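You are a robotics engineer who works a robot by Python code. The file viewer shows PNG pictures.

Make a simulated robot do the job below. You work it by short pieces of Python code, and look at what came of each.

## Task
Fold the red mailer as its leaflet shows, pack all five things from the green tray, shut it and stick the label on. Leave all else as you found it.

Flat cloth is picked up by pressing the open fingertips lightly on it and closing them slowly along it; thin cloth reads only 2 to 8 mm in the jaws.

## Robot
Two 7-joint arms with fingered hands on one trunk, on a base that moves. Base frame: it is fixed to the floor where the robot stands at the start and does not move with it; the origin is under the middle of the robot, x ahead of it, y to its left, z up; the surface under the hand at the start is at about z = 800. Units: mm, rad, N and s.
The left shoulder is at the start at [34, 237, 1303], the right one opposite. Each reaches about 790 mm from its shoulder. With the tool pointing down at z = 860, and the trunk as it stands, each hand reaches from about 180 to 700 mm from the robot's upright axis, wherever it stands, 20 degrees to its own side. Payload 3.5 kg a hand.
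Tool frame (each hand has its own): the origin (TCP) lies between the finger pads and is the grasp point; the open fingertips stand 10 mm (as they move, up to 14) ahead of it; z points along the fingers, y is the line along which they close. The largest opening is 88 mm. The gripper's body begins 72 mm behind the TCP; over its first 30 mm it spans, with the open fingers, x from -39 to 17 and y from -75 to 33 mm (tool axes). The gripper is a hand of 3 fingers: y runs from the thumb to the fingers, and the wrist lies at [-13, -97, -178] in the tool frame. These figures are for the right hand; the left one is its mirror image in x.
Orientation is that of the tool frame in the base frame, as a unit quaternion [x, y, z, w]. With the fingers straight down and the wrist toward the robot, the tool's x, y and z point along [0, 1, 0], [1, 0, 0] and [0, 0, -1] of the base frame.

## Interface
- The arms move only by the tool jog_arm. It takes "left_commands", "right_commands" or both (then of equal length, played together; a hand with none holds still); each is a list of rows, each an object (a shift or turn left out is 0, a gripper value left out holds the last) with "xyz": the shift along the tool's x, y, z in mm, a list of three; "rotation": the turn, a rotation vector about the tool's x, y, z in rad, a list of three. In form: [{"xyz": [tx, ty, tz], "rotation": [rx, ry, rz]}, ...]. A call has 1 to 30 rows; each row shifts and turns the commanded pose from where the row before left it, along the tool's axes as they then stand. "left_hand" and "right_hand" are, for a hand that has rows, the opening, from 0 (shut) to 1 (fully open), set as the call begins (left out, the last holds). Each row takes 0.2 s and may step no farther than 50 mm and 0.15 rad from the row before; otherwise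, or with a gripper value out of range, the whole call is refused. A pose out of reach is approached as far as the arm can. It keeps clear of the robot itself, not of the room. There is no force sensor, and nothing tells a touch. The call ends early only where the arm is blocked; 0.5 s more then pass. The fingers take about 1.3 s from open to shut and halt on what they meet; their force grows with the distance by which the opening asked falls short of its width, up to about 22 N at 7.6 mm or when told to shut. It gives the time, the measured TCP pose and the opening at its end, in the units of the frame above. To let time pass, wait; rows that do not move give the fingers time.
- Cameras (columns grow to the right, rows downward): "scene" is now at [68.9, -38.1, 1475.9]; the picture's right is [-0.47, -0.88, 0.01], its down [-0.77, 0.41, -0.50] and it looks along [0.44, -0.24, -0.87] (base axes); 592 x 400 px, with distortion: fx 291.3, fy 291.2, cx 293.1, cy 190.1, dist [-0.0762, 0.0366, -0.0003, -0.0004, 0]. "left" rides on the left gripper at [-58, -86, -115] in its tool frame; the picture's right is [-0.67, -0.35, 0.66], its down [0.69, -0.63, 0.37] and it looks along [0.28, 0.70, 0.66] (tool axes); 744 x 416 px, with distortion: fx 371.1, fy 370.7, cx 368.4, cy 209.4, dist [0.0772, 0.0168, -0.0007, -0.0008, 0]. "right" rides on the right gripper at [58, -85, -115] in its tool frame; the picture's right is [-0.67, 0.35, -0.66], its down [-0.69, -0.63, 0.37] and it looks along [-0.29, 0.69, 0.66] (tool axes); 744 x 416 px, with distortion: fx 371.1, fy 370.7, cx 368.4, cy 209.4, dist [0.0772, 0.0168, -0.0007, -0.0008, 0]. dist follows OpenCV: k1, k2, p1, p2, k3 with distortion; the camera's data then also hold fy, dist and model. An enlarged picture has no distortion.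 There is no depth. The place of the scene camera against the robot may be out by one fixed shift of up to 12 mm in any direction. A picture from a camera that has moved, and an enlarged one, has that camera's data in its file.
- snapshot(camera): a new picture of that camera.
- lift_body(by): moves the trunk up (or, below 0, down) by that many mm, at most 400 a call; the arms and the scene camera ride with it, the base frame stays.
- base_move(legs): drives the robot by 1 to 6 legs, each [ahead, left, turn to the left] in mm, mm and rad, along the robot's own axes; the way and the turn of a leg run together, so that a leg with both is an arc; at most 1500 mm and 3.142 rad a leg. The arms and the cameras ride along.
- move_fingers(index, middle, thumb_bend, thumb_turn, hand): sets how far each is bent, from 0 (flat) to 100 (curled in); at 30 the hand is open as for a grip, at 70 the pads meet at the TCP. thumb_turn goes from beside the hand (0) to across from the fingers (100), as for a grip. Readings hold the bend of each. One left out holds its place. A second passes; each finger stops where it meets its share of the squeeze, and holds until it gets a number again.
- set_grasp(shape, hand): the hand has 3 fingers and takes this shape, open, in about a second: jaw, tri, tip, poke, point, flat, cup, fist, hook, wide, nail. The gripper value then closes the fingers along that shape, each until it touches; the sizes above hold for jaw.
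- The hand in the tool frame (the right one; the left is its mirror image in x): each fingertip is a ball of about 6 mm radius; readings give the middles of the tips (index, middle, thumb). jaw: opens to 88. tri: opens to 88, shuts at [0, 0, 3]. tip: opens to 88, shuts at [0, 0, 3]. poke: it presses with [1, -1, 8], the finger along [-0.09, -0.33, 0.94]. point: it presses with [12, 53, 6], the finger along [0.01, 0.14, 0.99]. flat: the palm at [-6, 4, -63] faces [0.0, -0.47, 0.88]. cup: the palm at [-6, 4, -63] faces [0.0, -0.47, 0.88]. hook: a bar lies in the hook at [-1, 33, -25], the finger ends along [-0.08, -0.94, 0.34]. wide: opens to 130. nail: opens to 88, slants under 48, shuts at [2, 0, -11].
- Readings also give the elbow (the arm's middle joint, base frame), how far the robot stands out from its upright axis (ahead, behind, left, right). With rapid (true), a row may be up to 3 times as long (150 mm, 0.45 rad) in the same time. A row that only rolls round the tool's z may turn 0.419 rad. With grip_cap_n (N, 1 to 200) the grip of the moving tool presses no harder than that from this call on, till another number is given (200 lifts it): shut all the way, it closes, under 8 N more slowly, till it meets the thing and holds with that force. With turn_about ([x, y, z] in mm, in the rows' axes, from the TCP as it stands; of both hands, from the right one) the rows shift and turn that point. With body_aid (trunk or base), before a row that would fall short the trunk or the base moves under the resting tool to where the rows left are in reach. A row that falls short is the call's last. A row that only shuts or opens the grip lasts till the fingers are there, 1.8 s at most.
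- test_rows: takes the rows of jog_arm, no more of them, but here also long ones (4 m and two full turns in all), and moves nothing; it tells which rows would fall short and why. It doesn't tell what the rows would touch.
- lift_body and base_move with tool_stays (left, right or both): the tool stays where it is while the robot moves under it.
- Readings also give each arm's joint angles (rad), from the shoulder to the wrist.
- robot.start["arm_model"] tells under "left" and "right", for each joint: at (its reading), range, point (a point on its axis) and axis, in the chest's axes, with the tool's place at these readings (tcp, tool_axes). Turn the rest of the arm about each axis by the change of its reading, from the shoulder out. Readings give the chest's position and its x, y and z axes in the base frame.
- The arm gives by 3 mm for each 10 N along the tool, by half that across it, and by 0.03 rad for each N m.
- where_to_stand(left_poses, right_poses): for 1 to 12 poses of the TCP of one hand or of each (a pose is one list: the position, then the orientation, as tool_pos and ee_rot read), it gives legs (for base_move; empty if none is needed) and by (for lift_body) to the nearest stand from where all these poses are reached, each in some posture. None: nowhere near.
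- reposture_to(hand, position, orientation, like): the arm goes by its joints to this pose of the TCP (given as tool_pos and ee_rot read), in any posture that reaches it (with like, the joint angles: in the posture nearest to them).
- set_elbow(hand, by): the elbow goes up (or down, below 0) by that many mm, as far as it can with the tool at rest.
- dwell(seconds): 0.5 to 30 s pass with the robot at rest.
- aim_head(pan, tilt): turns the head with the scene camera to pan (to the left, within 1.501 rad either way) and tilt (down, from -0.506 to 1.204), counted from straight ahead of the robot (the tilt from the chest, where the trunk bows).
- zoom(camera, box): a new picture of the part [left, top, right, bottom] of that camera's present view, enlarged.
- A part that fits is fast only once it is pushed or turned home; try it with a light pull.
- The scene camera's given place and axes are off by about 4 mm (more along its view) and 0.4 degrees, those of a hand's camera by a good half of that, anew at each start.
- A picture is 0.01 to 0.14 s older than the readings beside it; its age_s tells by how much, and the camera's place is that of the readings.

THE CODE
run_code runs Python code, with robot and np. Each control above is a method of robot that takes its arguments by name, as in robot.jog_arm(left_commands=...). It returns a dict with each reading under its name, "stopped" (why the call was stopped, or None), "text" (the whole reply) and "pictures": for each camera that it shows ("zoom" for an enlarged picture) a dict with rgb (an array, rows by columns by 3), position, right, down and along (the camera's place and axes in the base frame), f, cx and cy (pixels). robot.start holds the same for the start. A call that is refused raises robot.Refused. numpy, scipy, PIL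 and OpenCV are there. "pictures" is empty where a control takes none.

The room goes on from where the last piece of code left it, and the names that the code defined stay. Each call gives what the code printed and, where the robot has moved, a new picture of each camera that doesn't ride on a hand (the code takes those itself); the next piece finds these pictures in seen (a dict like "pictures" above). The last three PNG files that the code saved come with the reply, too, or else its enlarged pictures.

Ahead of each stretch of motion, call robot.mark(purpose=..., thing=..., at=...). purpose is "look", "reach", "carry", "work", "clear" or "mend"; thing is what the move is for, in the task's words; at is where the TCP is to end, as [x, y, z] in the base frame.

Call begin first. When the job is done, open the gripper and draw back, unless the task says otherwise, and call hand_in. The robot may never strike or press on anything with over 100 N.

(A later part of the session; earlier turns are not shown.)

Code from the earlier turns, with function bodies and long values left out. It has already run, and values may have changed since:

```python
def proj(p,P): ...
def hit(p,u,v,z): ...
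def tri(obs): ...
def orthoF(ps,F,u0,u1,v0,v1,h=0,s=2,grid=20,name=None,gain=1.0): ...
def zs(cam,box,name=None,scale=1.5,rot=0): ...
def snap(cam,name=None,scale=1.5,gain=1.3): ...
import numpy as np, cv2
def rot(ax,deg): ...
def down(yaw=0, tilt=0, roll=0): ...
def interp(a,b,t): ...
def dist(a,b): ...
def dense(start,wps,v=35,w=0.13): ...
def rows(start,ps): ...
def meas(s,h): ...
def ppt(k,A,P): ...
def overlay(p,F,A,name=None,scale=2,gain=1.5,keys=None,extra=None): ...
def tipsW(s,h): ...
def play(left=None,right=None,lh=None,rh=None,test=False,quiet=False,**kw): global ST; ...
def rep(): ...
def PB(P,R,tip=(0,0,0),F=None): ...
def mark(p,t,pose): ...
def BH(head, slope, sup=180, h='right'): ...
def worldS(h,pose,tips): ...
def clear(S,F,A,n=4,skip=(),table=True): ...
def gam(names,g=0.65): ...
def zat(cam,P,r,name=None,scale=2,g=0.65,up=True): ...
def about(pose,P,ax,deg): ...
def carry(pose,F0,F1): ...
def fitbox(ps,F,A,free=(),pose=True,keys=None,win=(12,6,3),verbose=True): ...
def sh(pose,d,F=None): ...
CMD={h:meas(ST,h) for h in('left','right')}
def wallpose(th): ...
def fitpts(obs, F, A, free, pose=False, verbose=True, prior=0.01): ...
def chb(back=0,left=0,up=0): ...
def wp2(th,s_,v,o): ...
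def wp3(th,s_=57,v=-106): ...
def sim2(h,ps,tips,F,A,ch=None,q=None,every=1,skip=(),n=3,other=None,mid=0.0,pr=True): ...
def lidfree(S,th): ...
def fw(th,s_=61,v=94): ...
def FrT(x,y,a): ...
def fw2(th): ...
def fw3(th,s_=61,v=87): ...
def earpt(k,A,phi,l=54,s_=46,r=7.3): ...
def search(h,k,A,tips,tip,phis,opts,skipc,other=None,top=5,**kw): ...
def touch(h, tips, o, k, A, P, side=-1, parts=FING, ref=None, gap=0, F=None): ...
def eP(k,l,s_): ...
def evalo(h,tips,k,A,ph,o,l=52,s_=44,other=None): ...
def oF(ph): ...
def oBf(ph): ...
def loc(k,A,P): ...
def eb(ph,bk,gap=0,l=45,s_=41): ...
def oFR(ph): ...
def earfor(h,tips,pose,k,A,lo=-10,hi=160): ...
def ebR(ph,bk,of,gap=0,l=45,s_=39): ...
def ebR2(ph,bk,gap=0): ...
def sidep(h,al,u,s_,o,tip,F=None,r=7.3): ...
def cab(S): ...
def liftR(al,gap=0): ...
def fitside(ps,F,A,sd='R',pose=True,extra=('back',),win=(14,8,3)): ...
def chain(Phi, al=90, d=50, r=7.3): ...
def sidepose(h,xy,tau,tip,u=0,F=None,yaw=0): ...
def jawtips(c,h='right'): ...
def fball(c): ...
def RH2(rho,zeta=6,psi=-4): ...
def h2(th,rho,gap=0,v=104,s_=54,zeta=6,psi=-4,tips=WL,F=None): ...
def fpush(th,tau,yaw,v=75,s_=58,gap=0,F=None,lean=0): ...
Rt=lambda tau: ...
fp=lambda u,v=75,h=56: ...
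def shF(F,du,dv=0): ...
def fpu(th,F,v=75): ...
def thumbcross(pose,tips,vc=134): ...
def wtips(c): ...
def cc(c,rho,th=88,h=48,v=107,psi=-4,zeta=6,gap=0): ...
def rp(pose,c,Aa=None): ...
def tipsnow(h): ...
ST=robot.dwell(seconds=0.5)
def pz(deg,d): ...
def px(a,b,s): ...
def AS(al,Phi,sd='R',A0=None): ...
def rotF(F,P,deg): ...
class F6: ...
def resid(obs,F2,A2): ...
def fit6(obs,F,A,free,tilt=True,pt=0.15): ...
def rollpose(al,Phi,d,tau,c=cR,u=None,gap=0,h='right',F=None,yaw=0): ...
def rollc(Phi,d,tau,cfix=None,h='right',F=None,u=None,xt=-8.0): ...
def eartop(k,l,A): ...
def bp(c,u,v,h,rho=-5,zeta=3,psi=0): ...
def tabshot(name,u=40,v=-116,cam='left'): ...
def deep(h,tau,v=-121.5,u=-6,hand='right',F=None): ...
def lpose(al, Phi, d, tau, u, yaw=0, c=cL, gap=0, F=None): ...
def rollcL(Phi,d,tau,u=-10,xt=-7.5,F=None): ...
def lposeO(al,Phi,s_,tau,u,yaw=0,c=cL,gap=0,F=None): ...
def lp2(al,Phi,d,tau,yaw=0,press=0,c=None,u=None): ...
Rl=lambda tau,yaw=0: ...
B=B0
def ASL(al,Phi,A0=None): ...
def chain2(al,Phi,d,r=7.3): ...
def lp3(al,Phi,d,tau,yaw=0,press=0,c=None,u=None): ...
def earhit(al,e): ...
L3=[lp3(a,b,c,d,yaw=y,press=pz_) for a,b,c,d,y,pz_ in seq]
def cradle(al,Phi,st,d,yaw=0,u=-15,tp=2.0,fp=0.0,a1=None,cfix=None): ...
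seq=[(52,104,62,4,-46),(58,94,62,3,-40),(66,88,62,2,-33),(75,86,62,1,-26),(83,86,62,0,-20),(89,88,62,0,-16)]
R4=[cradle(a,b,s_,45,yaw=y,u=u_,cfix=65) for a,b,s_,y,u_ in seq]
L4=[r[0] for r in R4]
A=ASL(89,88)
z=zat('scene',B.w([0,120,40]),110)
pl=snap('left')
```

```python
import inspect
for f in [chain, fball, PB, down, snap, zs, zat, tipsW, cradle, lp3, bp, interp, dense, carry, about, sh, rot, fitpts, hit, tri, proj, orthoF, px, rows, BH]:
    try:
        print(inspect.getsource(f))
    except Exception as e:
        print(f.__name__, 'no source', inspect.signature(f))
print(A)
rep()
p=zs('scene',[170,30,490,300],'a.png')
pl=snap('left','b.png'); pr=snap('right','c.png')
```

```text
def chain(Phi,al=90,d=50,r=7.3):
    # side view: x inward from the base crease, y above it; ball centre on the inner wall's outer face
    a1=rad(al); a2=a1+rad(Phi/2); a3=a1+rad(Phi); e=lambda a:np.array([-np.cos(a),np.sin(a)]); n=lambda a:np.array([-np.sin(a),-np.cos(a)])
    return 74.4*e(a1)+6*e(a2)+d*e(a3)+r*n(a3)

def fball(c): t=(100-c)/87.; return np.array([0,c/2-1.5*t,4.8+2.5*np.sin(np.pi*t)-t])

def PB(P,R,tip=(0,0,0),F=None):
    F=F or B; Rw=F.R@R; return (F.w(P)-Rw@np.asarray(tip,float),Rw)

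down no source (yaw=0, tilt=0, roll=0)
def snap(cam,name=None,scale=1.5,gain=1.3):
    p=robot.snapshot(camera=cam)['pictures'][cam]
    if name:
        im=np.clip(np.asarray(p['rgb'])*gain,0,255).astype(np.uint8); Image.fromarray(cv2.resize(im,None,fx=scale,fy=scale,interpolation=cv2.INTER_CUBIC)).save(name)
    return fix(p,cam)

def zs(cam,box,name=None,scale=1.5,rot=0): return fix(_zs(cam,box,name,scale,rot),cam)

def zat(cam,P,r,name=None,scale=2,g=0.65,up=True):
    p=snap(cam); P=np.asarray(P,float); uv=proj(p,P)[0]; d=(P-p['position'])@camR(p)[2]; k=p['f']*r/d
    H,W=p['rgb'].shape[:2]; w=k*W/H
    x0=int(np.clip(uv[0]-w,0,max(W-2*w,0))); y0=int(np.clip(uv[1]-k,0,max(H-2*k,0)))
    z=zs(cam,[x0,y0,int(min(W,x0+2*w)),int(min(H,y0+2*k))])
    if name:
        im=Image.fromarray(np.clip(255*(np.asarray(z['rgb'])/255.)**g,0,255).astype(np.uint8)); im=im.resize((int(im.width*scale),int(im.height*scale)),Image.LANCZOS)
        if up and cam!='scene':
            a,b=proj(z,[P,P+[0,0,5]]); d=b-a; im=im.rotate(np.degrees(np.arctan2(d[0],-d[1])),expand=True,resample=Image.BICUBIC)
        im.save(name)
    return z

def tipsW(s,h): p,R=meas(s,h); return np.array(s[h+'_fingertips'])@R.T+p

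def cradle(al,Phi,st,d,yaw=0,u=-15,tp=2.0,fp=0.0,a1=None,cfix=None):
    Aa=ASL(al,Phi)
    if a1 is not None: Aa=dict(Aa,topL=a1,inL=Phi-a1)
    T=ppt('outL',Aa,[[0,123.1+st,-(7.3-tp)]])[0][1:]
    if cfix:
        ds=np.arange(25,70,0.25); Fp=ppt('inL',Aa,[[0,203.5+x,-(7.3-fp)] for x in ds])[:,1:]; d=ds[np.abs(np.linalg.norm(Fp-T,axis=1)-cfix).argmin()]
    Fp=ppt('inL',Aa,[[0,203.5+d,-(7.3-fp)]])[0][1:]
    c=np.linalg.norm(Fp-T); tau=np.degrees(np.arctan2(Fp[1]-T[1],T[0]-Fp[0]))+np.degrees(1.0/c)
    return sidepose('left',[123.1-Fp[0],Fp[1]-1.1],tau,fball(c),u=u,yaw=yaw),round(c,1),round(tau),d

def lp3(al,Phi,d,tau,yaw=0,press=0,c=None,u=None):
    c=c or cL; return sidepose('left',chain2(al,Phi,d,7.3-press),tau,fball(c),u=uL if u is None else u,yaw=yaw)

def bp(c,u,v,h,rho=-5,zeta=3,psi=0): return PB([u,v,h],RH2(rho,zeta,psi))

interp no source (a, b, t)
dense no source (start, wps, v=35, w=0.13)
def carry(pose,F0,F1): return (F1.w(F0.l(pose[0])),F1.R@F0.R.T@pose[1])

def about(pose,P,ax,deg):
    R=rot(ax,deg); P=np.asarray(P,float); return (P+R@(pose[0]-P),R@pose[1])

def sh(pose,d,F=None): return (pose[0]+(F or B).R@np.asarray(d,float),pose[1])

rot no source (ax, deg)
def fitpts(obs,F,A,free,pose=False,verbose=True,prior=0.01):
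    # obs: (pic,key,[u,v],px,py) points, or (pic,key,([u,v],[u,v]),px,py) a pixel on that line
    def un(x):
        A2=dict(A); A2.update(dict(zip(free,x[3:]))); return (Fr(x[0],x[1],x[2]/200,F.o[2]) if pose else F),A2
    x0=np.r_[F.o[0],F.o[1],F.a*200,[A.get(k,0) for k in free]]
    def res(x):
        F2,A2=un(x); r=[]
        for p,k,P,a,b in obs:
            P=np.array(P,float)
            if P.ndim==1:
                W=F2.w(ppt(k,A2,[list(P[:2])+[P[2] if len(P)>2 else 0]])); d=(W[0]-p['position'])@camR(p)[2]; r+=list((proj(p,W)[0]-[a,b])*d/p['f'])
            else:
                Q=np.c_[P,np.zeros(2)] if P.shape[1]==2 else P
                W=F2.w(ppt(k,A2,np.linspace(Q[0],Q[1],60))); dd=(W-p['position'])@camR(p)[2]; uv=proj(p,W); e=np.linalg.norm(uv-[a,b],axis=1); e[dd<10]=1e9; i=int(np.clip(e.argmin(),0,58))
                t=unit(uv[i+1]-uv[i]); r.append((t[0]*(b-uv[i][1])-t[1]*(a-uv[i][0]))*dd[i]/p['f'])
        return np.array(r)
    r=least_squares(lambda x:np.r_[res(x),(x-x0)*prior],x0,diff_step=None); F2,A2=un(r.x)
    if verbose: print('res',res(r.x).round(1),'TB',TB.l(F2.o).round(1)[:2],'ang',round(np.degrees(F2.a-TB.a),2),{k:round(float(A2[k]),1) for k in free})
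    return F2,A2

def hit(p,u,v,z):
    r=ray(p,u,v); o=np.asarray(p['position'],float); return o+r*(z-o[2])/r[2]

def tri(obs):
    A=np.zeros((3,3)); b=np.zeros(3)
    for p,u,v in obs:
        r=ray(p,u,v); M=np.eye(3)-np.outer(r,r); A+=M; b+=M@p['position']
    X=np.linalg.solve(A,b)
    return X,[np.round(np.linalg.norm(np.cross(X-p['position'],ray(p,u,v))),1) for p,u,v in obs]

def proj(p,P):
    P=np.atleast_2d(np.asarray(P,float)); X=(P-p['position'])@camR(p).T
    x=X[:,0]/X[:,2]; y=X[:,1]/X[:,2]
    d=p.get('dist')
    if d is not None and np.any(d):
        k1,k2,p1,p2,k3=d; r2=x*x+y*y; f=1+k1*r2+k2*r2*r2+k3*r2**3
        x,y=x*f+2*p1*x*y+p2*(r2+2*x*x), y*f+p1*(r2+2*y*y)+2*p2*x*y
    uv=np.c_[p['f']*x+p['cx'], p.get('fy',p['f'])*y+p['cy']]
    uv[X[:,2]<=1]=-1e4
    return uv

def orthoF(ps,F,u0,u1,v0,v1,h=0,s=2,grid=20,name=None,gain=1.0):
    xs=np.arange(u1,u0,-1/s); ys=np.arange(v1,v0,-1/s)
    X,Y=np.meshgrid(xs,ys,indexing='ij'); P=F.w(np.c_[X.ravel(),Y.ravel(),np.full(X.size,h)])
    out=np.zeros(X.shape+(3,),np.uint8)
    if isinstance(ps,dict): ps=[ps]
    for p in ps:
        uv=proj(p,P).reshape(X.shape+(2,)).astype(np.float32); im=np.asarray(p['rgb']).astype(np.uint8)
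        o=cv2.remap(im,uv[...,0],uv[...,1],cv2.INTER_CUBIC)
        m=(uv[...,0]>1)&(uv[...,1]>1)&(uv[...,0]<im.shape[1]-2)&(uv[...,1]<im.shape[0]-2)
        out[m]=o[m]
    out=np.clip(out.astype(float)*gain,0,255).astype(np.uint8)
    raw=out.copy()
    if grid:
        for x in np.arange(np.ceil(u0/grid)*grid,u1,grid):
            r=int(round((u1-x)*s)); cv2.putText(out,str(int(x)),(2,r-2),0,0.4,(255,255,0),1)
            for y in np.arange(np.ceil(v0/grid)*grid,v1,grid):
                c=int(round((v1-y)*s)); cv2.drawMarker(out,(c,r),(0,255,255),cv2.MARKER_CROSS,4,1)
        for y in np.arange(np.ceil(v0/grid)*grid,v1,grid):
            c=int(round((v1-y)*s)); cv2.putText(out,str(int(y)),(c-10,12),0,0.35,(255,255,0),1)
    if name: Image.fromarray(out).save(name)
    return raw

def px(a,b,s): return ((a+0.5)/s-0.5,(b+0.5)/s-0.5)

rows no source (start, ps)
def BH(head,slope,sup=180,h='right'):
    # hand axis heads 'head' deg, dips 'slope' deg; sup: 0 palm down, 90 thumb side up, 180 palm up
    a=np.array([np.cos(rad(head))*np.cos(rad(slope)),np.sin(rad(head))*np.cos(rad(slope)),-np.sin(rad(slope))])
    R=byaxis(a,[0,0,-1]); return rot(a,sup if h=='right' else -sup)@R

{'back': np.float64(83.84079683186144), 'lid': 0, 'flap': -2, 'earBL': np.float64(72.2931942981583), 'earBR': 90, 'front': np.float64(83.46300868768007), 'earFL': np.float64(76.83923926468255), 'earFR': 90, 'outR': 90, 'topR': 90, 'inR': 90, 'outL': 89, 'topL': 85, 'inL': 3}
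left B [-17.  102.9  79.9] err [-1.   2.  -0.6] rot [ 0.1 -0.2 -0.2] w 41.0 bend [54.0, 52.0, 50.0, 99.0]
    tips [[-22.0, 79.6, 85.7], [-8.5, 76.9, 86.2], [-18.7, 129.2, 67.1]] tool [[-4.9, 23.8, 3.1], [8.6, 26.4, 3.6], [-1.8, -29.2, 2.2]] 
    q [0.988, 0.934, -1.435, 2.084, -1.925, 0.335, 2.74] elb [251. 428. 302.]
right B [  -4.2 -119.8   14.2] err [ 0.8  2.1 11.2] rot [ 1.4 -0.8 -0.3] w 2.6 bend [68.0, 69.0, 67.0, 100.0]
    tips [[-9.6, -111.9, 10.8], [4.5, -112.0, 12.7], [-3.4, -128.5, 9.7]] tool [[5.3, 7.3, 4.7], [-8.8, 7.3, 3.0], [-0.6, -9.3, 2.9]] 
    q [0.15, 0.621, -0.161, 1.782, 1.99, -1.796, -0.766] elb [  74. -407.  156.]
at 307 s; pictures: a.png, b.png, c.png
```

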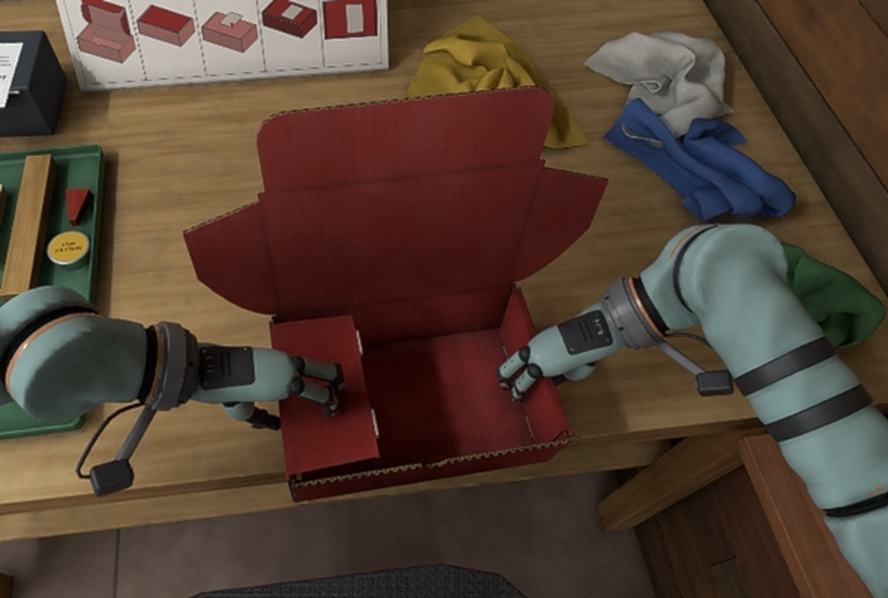

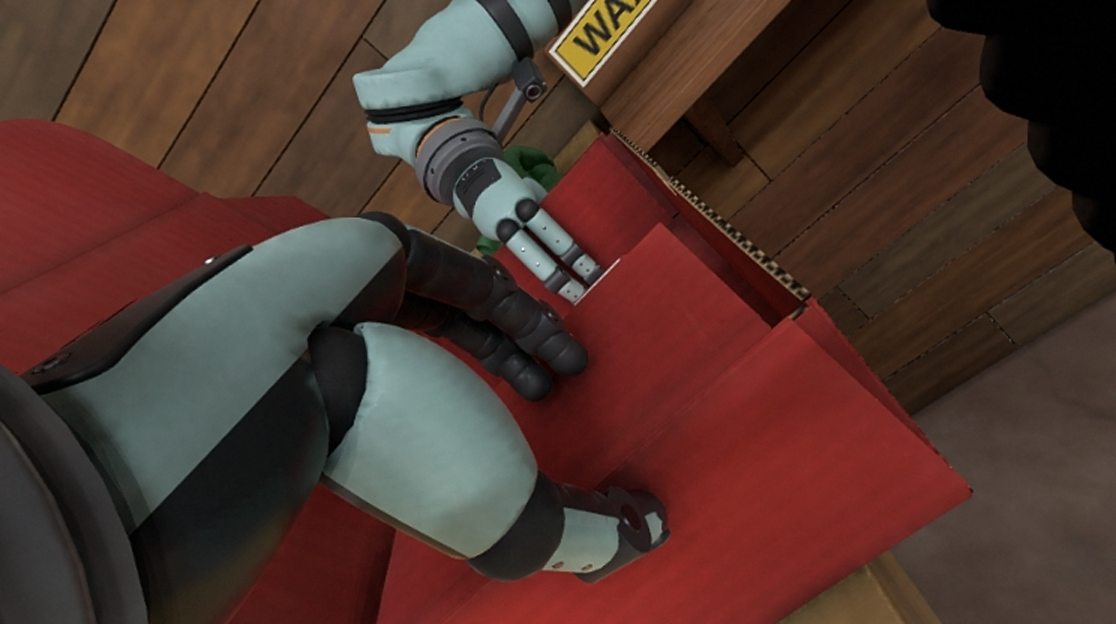

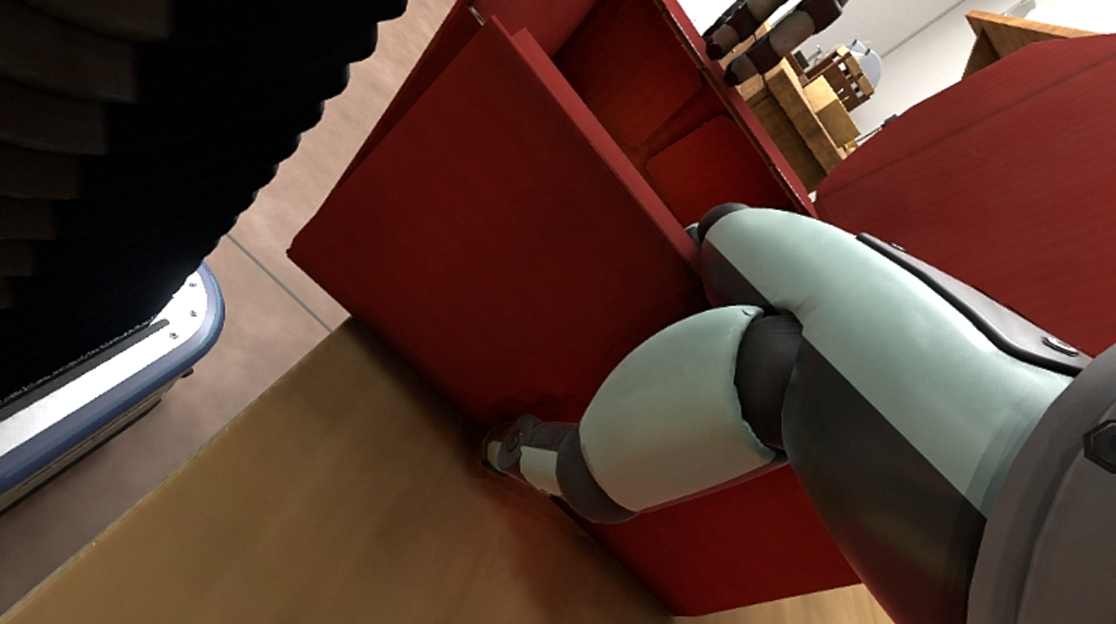

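```python
ps=zs('scene',[170,30,490,300])
F2,A2=fitbox([ps],B,A,free=('back','flap','wingL','wingR'),keys=['lid','flap','wingL','wingR'])
overlay(ps,B,A,'a.png',scale=2)
zat('right',B.w([0,115,50]),110,'b.png')
zat('left',B.w([-60,105,74]),45,'c.png')
for Phi,d,tau in [(88,50,22),(108,49,16),(128,47,10),(148,45,8),(165,43,8),(178,43,8)]:
    p_,c=rollcL(Phi,d,tau,u=-14); print(Phi,B.l(p_[0]).round(1),round(c,1),(c-13)/131)
print(B.l(CMD['left'][0]))
```

```text
fit n 125 med 0.15 TB [336.5 -95.2] ang 2.86 {'back': np.float64(84.5), 'flap': np.float64(0.3), 'wingL': np.float64(1.7), 'wingR': np.float64(-1.0)}
88 [-14.  101.6  83.1] 65.6 0.4011507303450154
108 [-14.  101.1  68.8] 63.4 0.38505162159137457
128 [-14.  103.9  56.9] 55.5 0.3247469701881289
148 [-14.  109.2  46.3] 44.4 0.23940082958665038
165 [-14.  114.9  40.1] 32.8 0.1514741603847878
178 [-14.  119.4  36.2] 23.6 0.08122618456629897
[-16.    100.816  80.456]
at 307 s; pictures: a.png, b.png, c.png
```

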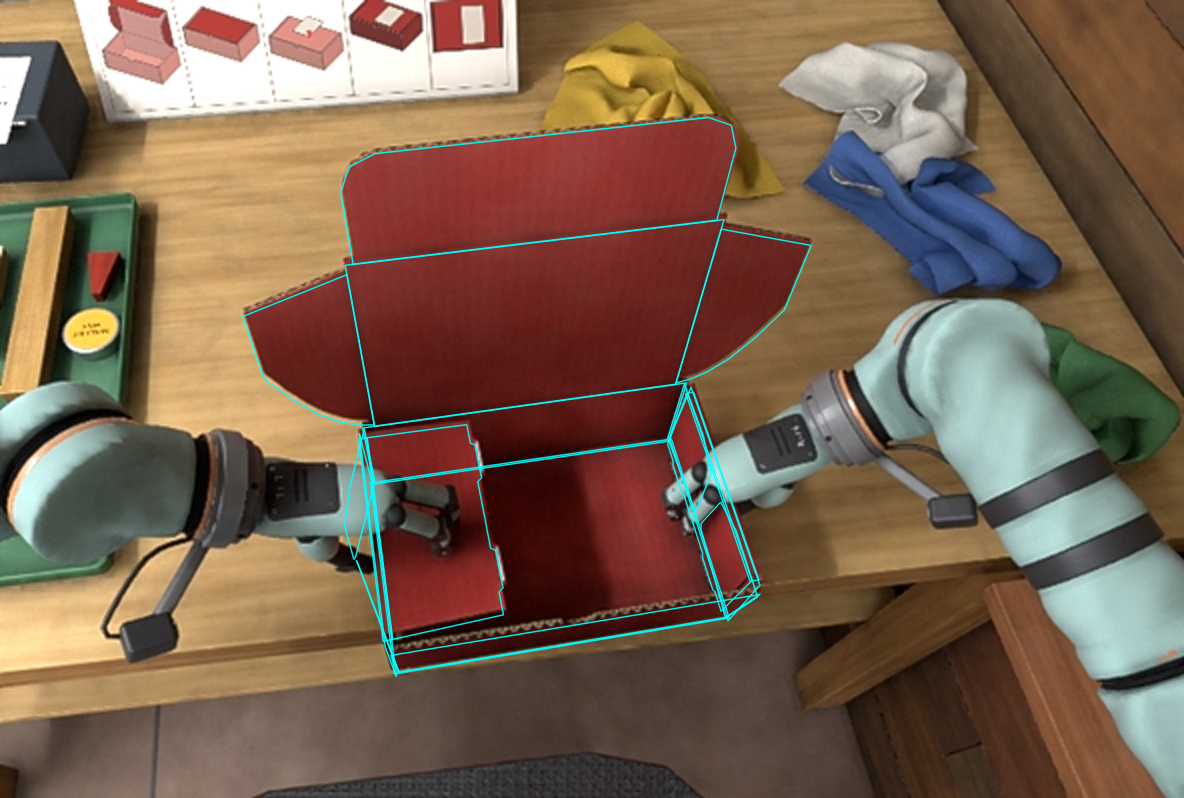

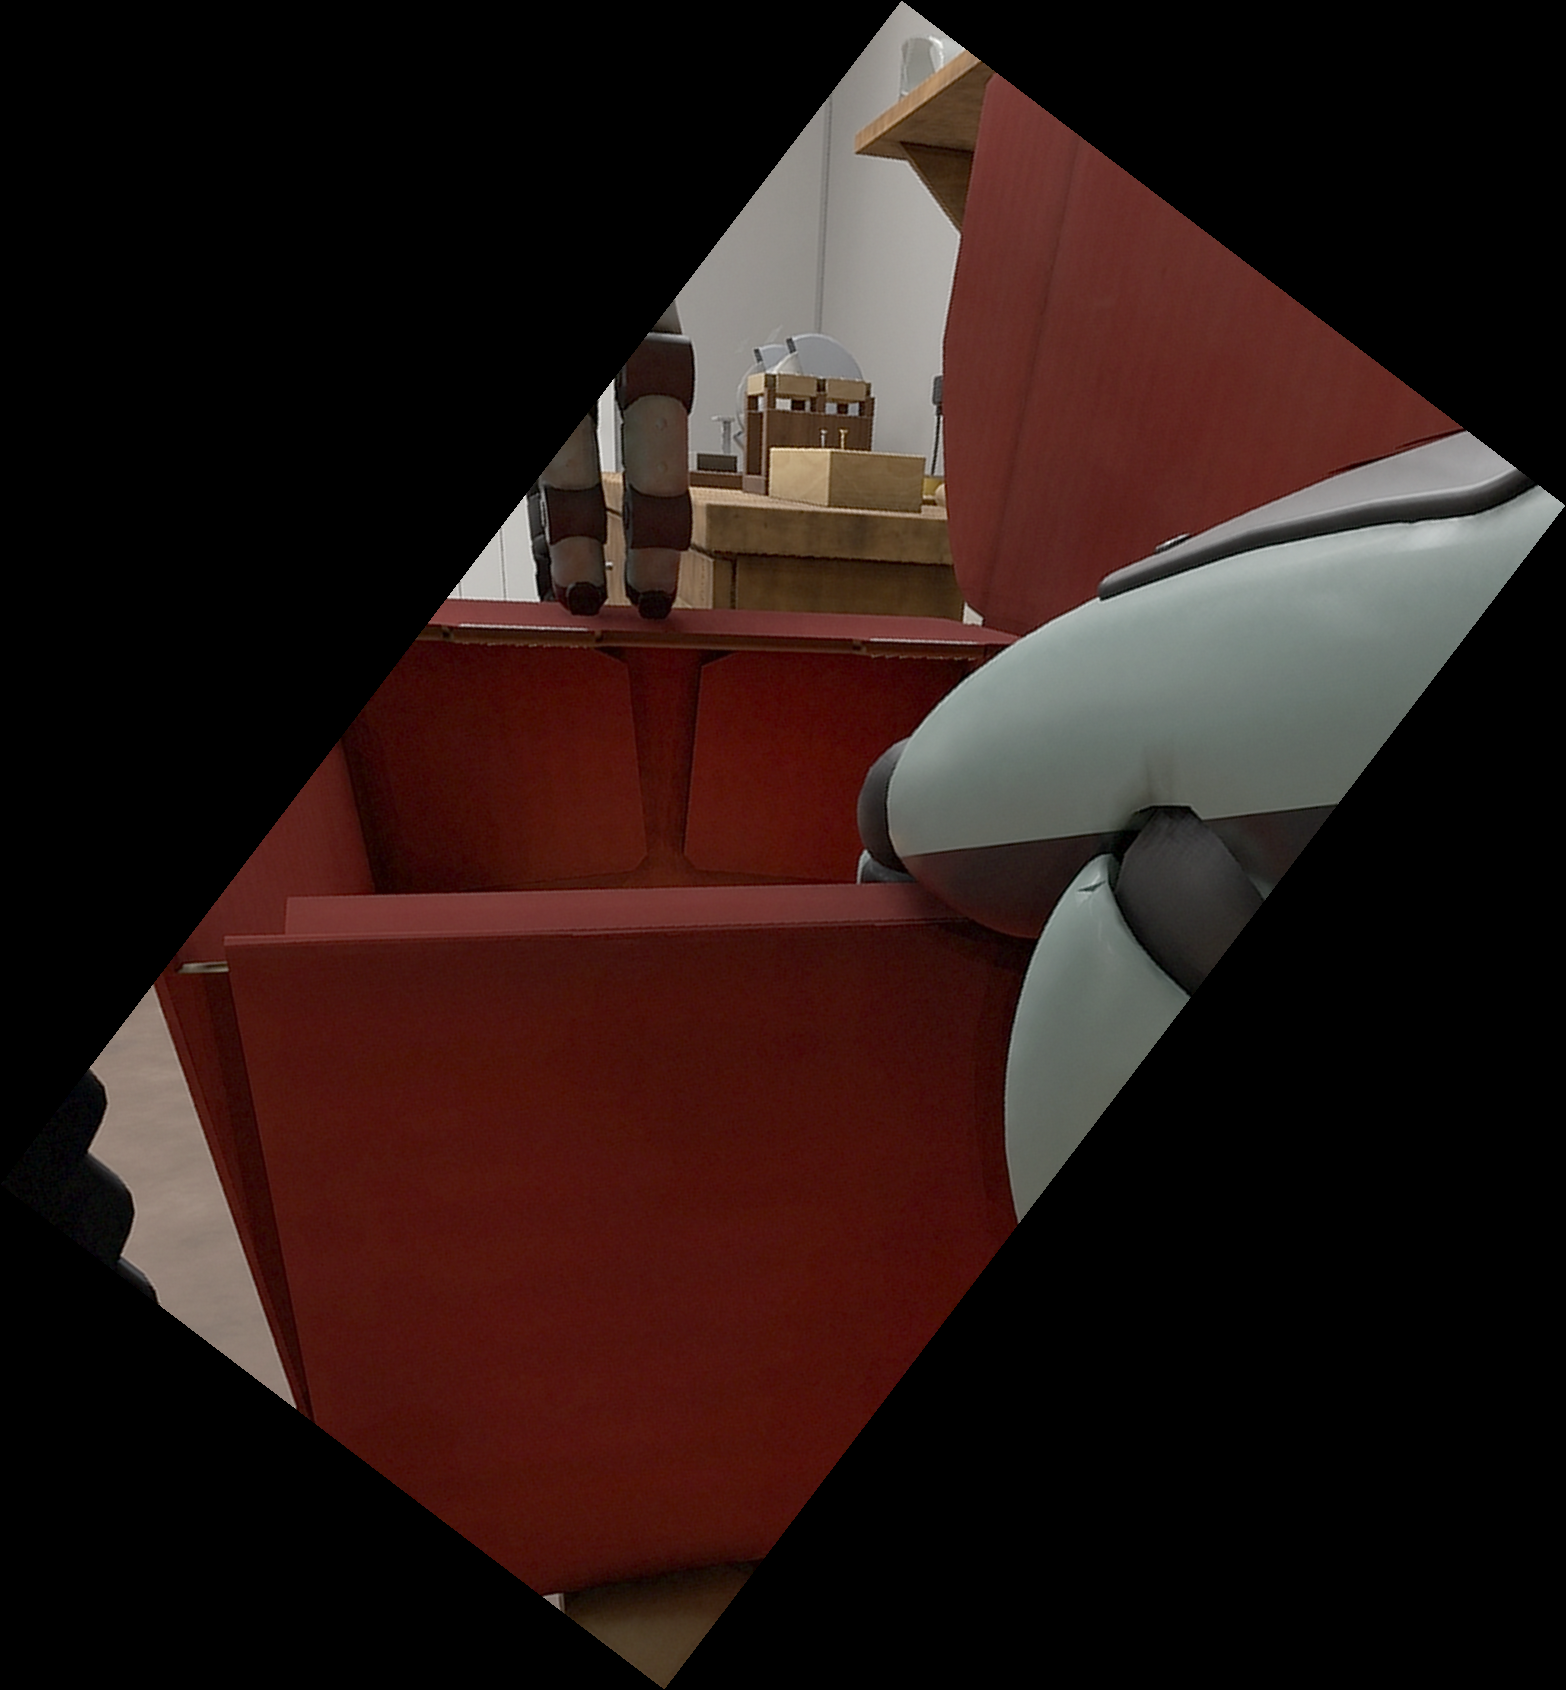

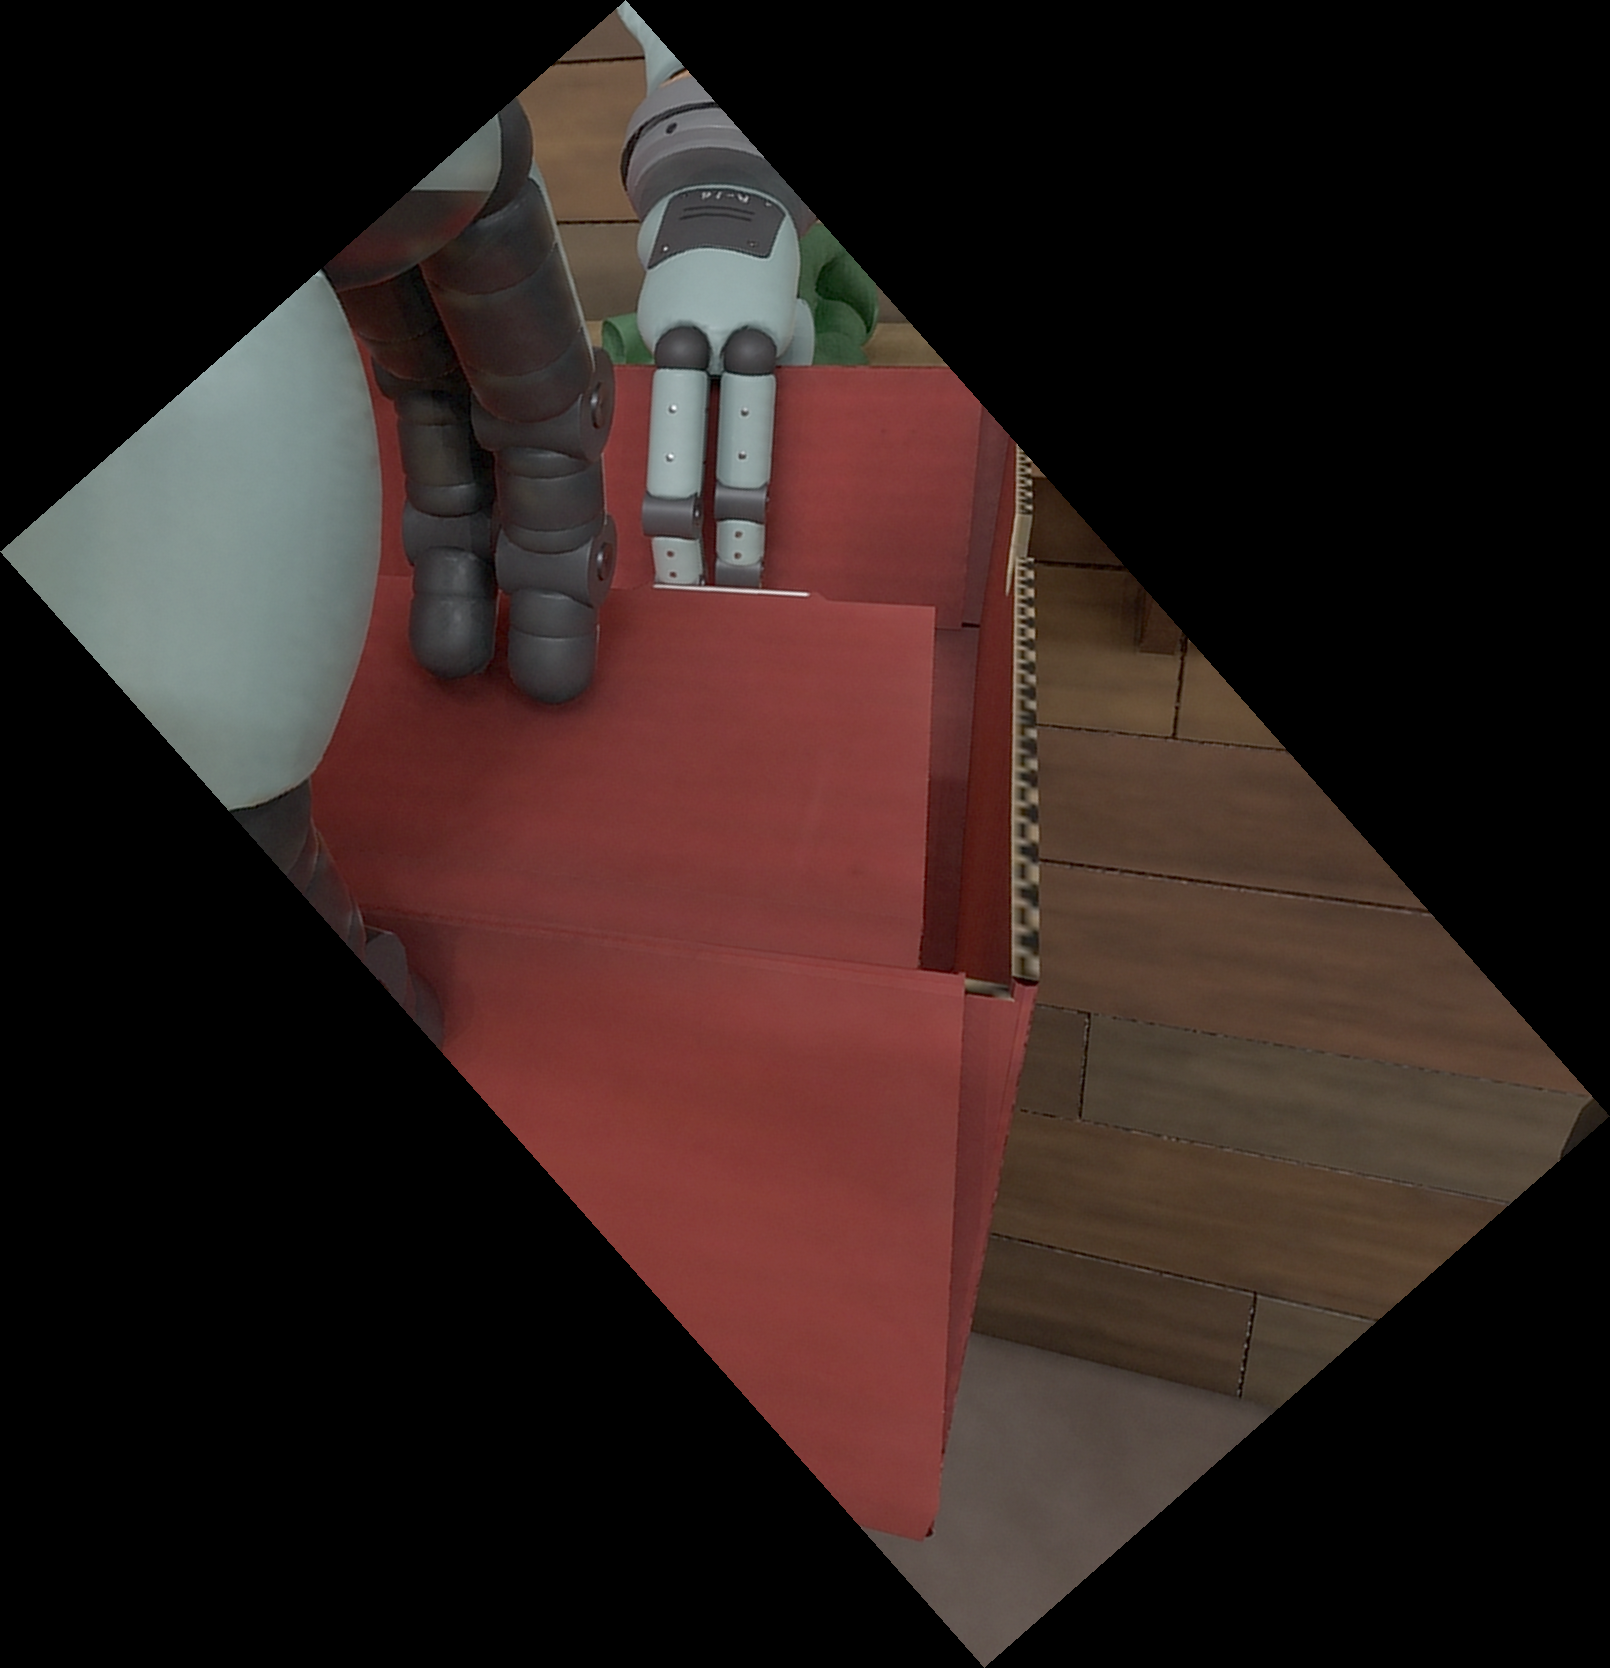

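```python
S=[(98,40,19),(108,41,16),(118,43,13),(128,45,10)]
W=[rollcL(*s,u=-14) for s in S]
for p_,c in W: print(B.l(p_[0]).round(1),round(c,1))
P=dense(CMD['left'],[w[0] for w in W],v=6,w=0.05)
print(len(P))
mark('work','left inner wall of the mailer',P[-1])
play(left=P)
zs('scene',[170,30,490,300],'a.png'); zat('right',B.w([0,115,50]),110,'b.png',scale=1.3)
```

```text
[-14.  105.7  78.7] 55.5
[-14.  104.9  72.4] 55.7
[-14.  104.4  65.4] 55.6
[-14.  104.7  58.3] 54.0
7
left B [-15.8 104.2  59. ] err [-1.8 -0.5  0.7] rot [-0.6 -0.2 -0.1] w 53.3 bend [46.0, 45.0, 46.0, 100.0]
    tips [[-20.4, 72.4, 62.0], [-6.6, 71.1, 61.1], [-15.3, 136.0, 49.5]] tool [[-4.5, 31.8, 2.9], [9.3, 32.9, 4.0], [0.4, -33.0, 3.5]] 
    q [0.895, 0.834, -1.279, 2.063, -2.194, 0.724, 2.754] elb [242. 412. 273.]
right B [  -4.2 -119.8   14.2] err [ 0.8  2.1 11.2] rot [ 1.4 -0.8 -0.3] w 2.6 bend [68.0, 69.0, 67.0, 100.0]
    tips [[-9.6, -111.9, 10.8], [4.5, -112.0, 12.7], [-3.4, -128.5, 9.7]] tool [[5.3, 7.3, 4.7], [-8.8, 7.3, 3.0], [-0.6, -9.3, 2.9]] 
    q [0.15, 0.623, -0.161, 1.789, 1.99, -1.796, -0.761] elb [  72. -409.  157.]
at 309 s; pictures: scene, a.png, b.png
```

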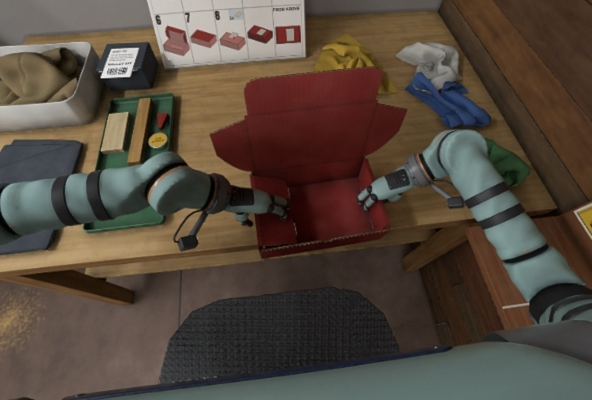

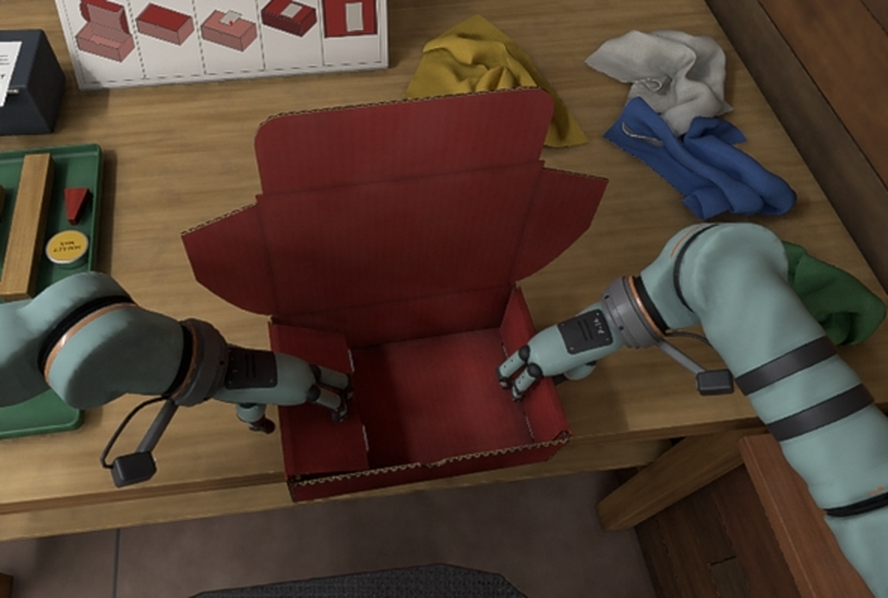

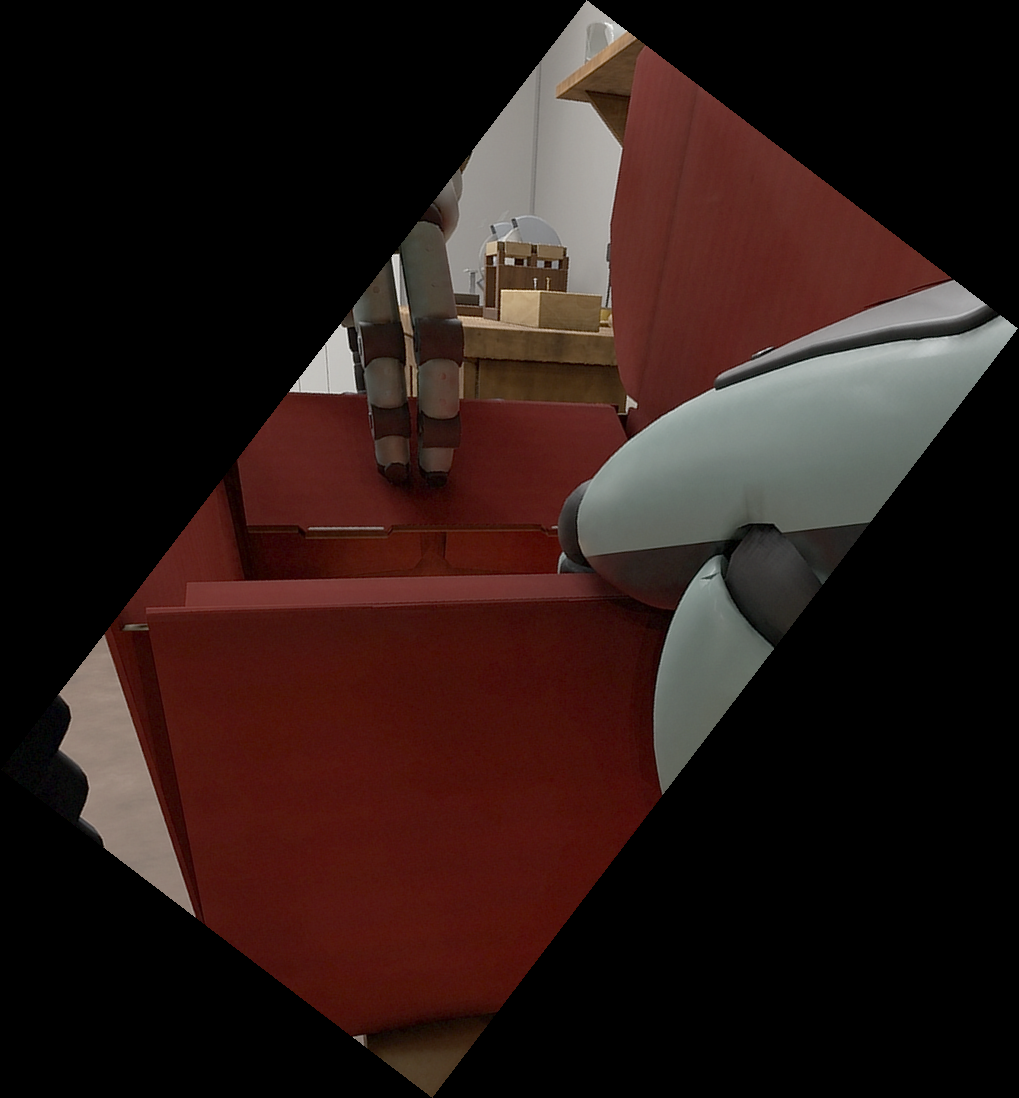

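```python
mark('work','left inner wall of the mailer',rollcL(150,45,8,u=-12)[0])
for s in [(133,47,9),(142,46,8),(150,45,8)]:
    p_,c=rollcL(*s,u=-12); P=dense(CMD['left'],[p_],v=4,w=0.05)
    st=play(left=P,lh=(c-13)/131,quiet=True); print(s,round(c,1),len(P),ST['left_width'],B.l(tipsW(ST,'left')).round(1).tolist(),((meas(ST,'left')[0]-CMD['left'][0])@B.R).round(1))
    if st['stopped']: break
rep()
zs('scene',[170,30,490,300],'a.png'); zat('right',B.w([0,115,50]),110,'b.png',scale=1.3)
```

```text
(133, 47, 9) 53.4 2 46.0 [[-18.1, 74.0, 58.3], [-4.9, 74.0, 58.5], [-13.4, 130.3, 51.1]] [-1.5 -0.5  2.5]
(142, 46, 8) 48.3 2 39.5 [[-17.6, 80.3, 51.2], [-4.2, 79.0, 51.8], [-12.5, 129.7, 45.4]] [-0.4 -0.3  1.5]
(150, 45, 8) 43.2 2 32.9 [[-17.5, 88.1, 47.3], [-3.2, 86.2, 47.4], [-13.7, 127.5, 42.4]] [-0.6 -0.1  2. ]
left B [-12.6 109.7  47.2] err [-0.6 -0.1  2. ] rot [-0.3 -0.  -0.3] w 32.9 bend [56.0, 55.0, 57.0, 100.0]
    tips [[-17.5, 88.1, 47.3], [-3.2, 86.2, 47.4], [-13.7, 127.5, 42.4]] tool [[-4.8, 21.4, 3.0], [9.5, 23.2, 3.2], [-1.2, -18.3, 2.2]] 
    q [0.86, 0.813, -1.255, 2.03, -2.211, 0.785, 2.698] elb [236. 408. 259.]
right B [  -4.2 -119.7   14.2] err [ 0.8  2.2 11.2] rot [ 1.4 -0.8 -0.3] w 2.6 bend [68.0, 69.0, 67.0, 100.0]
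    tips [[-9.6, -111.8, 10.8], [4.5, -111.9, 12.7], [-3.4, -128.4, 9.7]] tool [[5.3, 7.3, 4.7], [-8.8, 7.3, 3.0], [-0.6, -9.3, 2.9]] 
    q [0.15, 0.62, -0.161, 1.782, 1.986, -1.796, -0.766] elb [  73. -411.  153.]
at 312 s; pictures: scene, a.png, b.png
```

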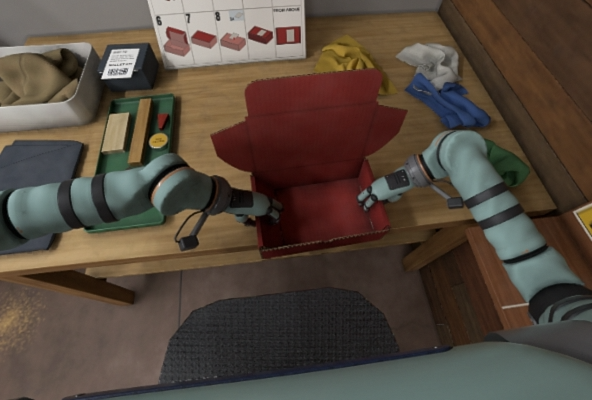

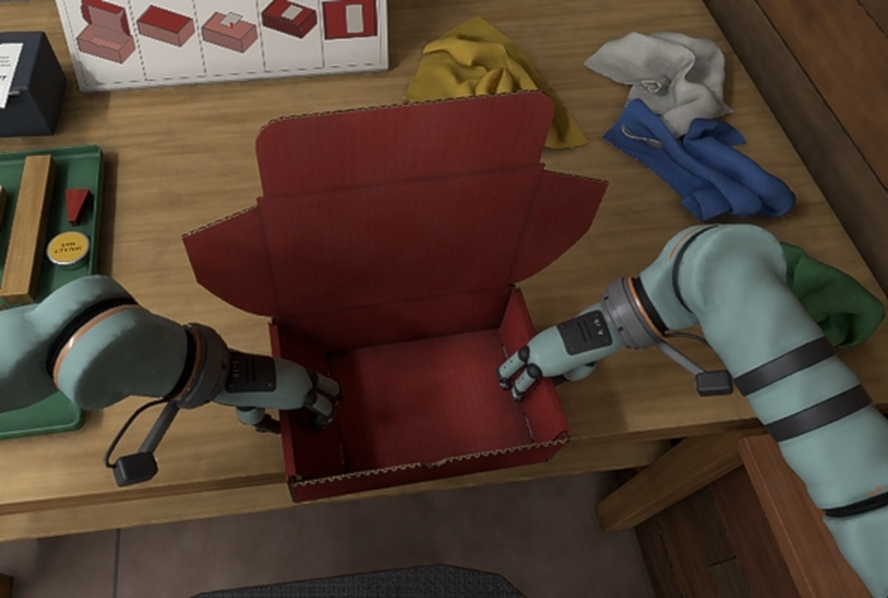

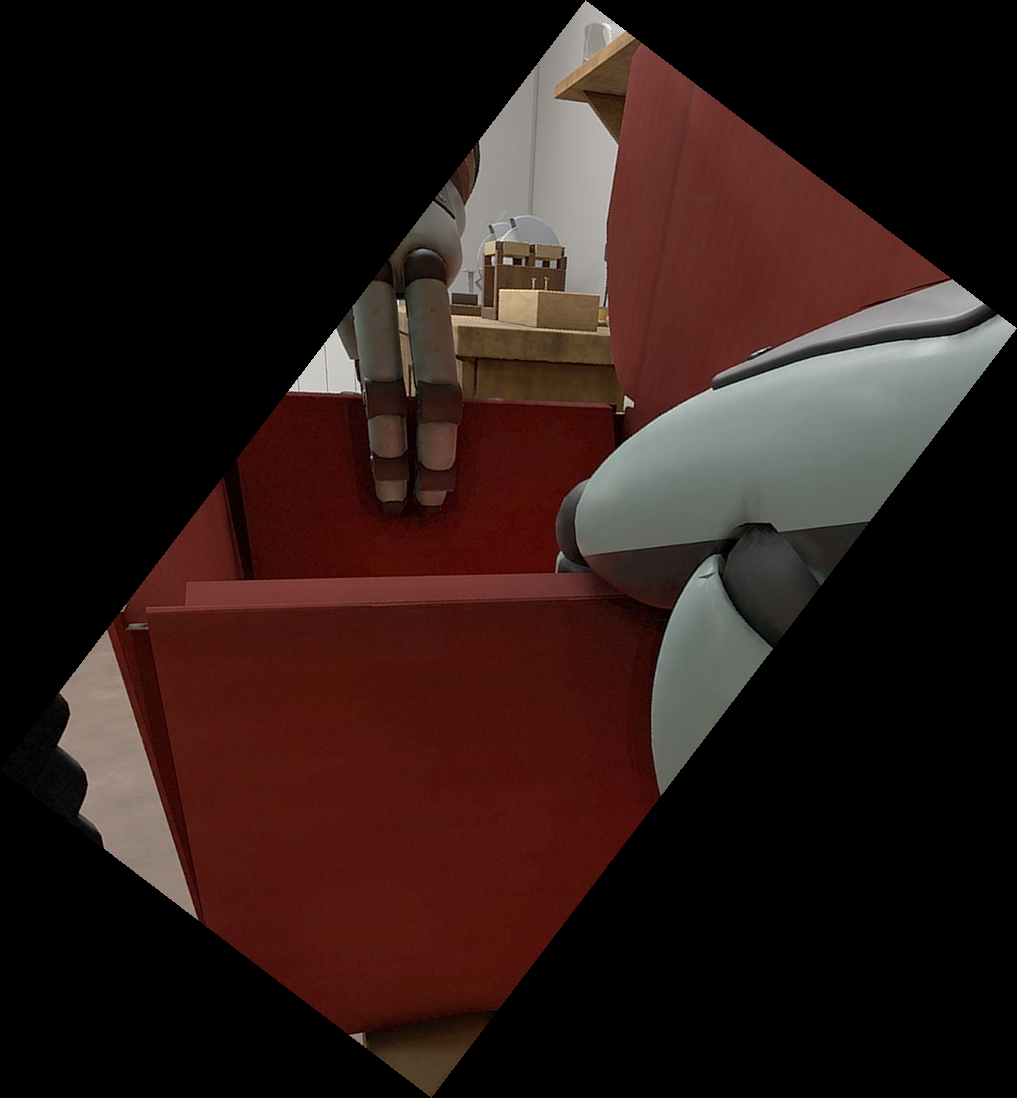

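```python
mark('work','left inner wall of the mailer',rollcL(176,45,8,u=-10)[0])
for s in [(160,45,8),(169,45,8),(176,45,8)]:
    p_,c=rollcL(*s,u=-11); p_=sh(p_,[0,0.5,-1]); P=dense(CMD['left'],[p_],v=4,w=0.05)
    st=play(left=P,lh=max((c-15)/131,0),quiet=True); print(s,round(c,1),len(P),ST['left_width'],B.l(tipsW(ST,'left')).round(1).tolist(),((meas(ST,'left')[0]-CMD['left'][0])@B.R).round(1))
    if st['stopped']: break
rep()
zs('scene',[170,30,490,300],'a.png'); zat('right',B.w([0,115,50]),110,'b.png',scale=1.3); tabshot('c.png',40,116,'scene')
```

```text
(160, 45, 8) 36.8 2 22.0 [[-17.8, 100.6, 43.3], [-3.7, 99.5, 44.7], [-14.2, 127.9, 42.1]] [-1.7  2.2  5.2]
(169, 45, 8) 30.5 2 20.6 [[-18.1, 101.2, 43.1], [-3.3, 101.9, 42.8], [-13.7, 129.9, 40.3]] [-1.3  1.4  6.7]
(176, 45, 8) 25.2 1 21.0 [[-16.8, 102.1, 41.8], [-3.8, 102.3, 42.5], [-12.8, 129.7, 39.5]] [-1.8 -0.7  8.4]
left B [-12.8 118.4  42.1] err [-1.8 -0.7  8.4] rot [-0.7 -0.3 -0.5] w 21.0 bend [62.0, 62.0, 62.0, 100.0]
    tips [[-16.8, 102.1, 41.8], [-3.8, 102.3, 42.5], [-12.8, 129.7, 39.5]] tool [[-3.9, 16.1, 2.8], [9.1, 15.9, 2.1], [-0.1, -11.6, 0.9]] 
    q [0.84, 0.831, -1.255, 2.023, -2.182, 0.757, 2.66] elb [234. 413. 260.]
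right B [  -4.3 -119.8   14.2] err [ 0.7  2.1 11.2] rot [ 1.4 -0.8 -0.3] w 2.6 bend [68.0, 69.0, 67.0, 100.0]
    tips [[-9.7, -111.8, 10.8], [4.4, -111.9, 12.7], [-3.5, -128.4, 9.7]] tool [[5.3, 7.3, 4.7], [-8.8, 7.3, 3.0], [-0.6, -9.3, 2.9]] 
    q [0.152, 0.62, -0.162, 1.78, 1.986, -1.796, -0.766] elb [  77. -408.  156.]
at 315 s; pictures: scene, a.png, b.png, c.png
```

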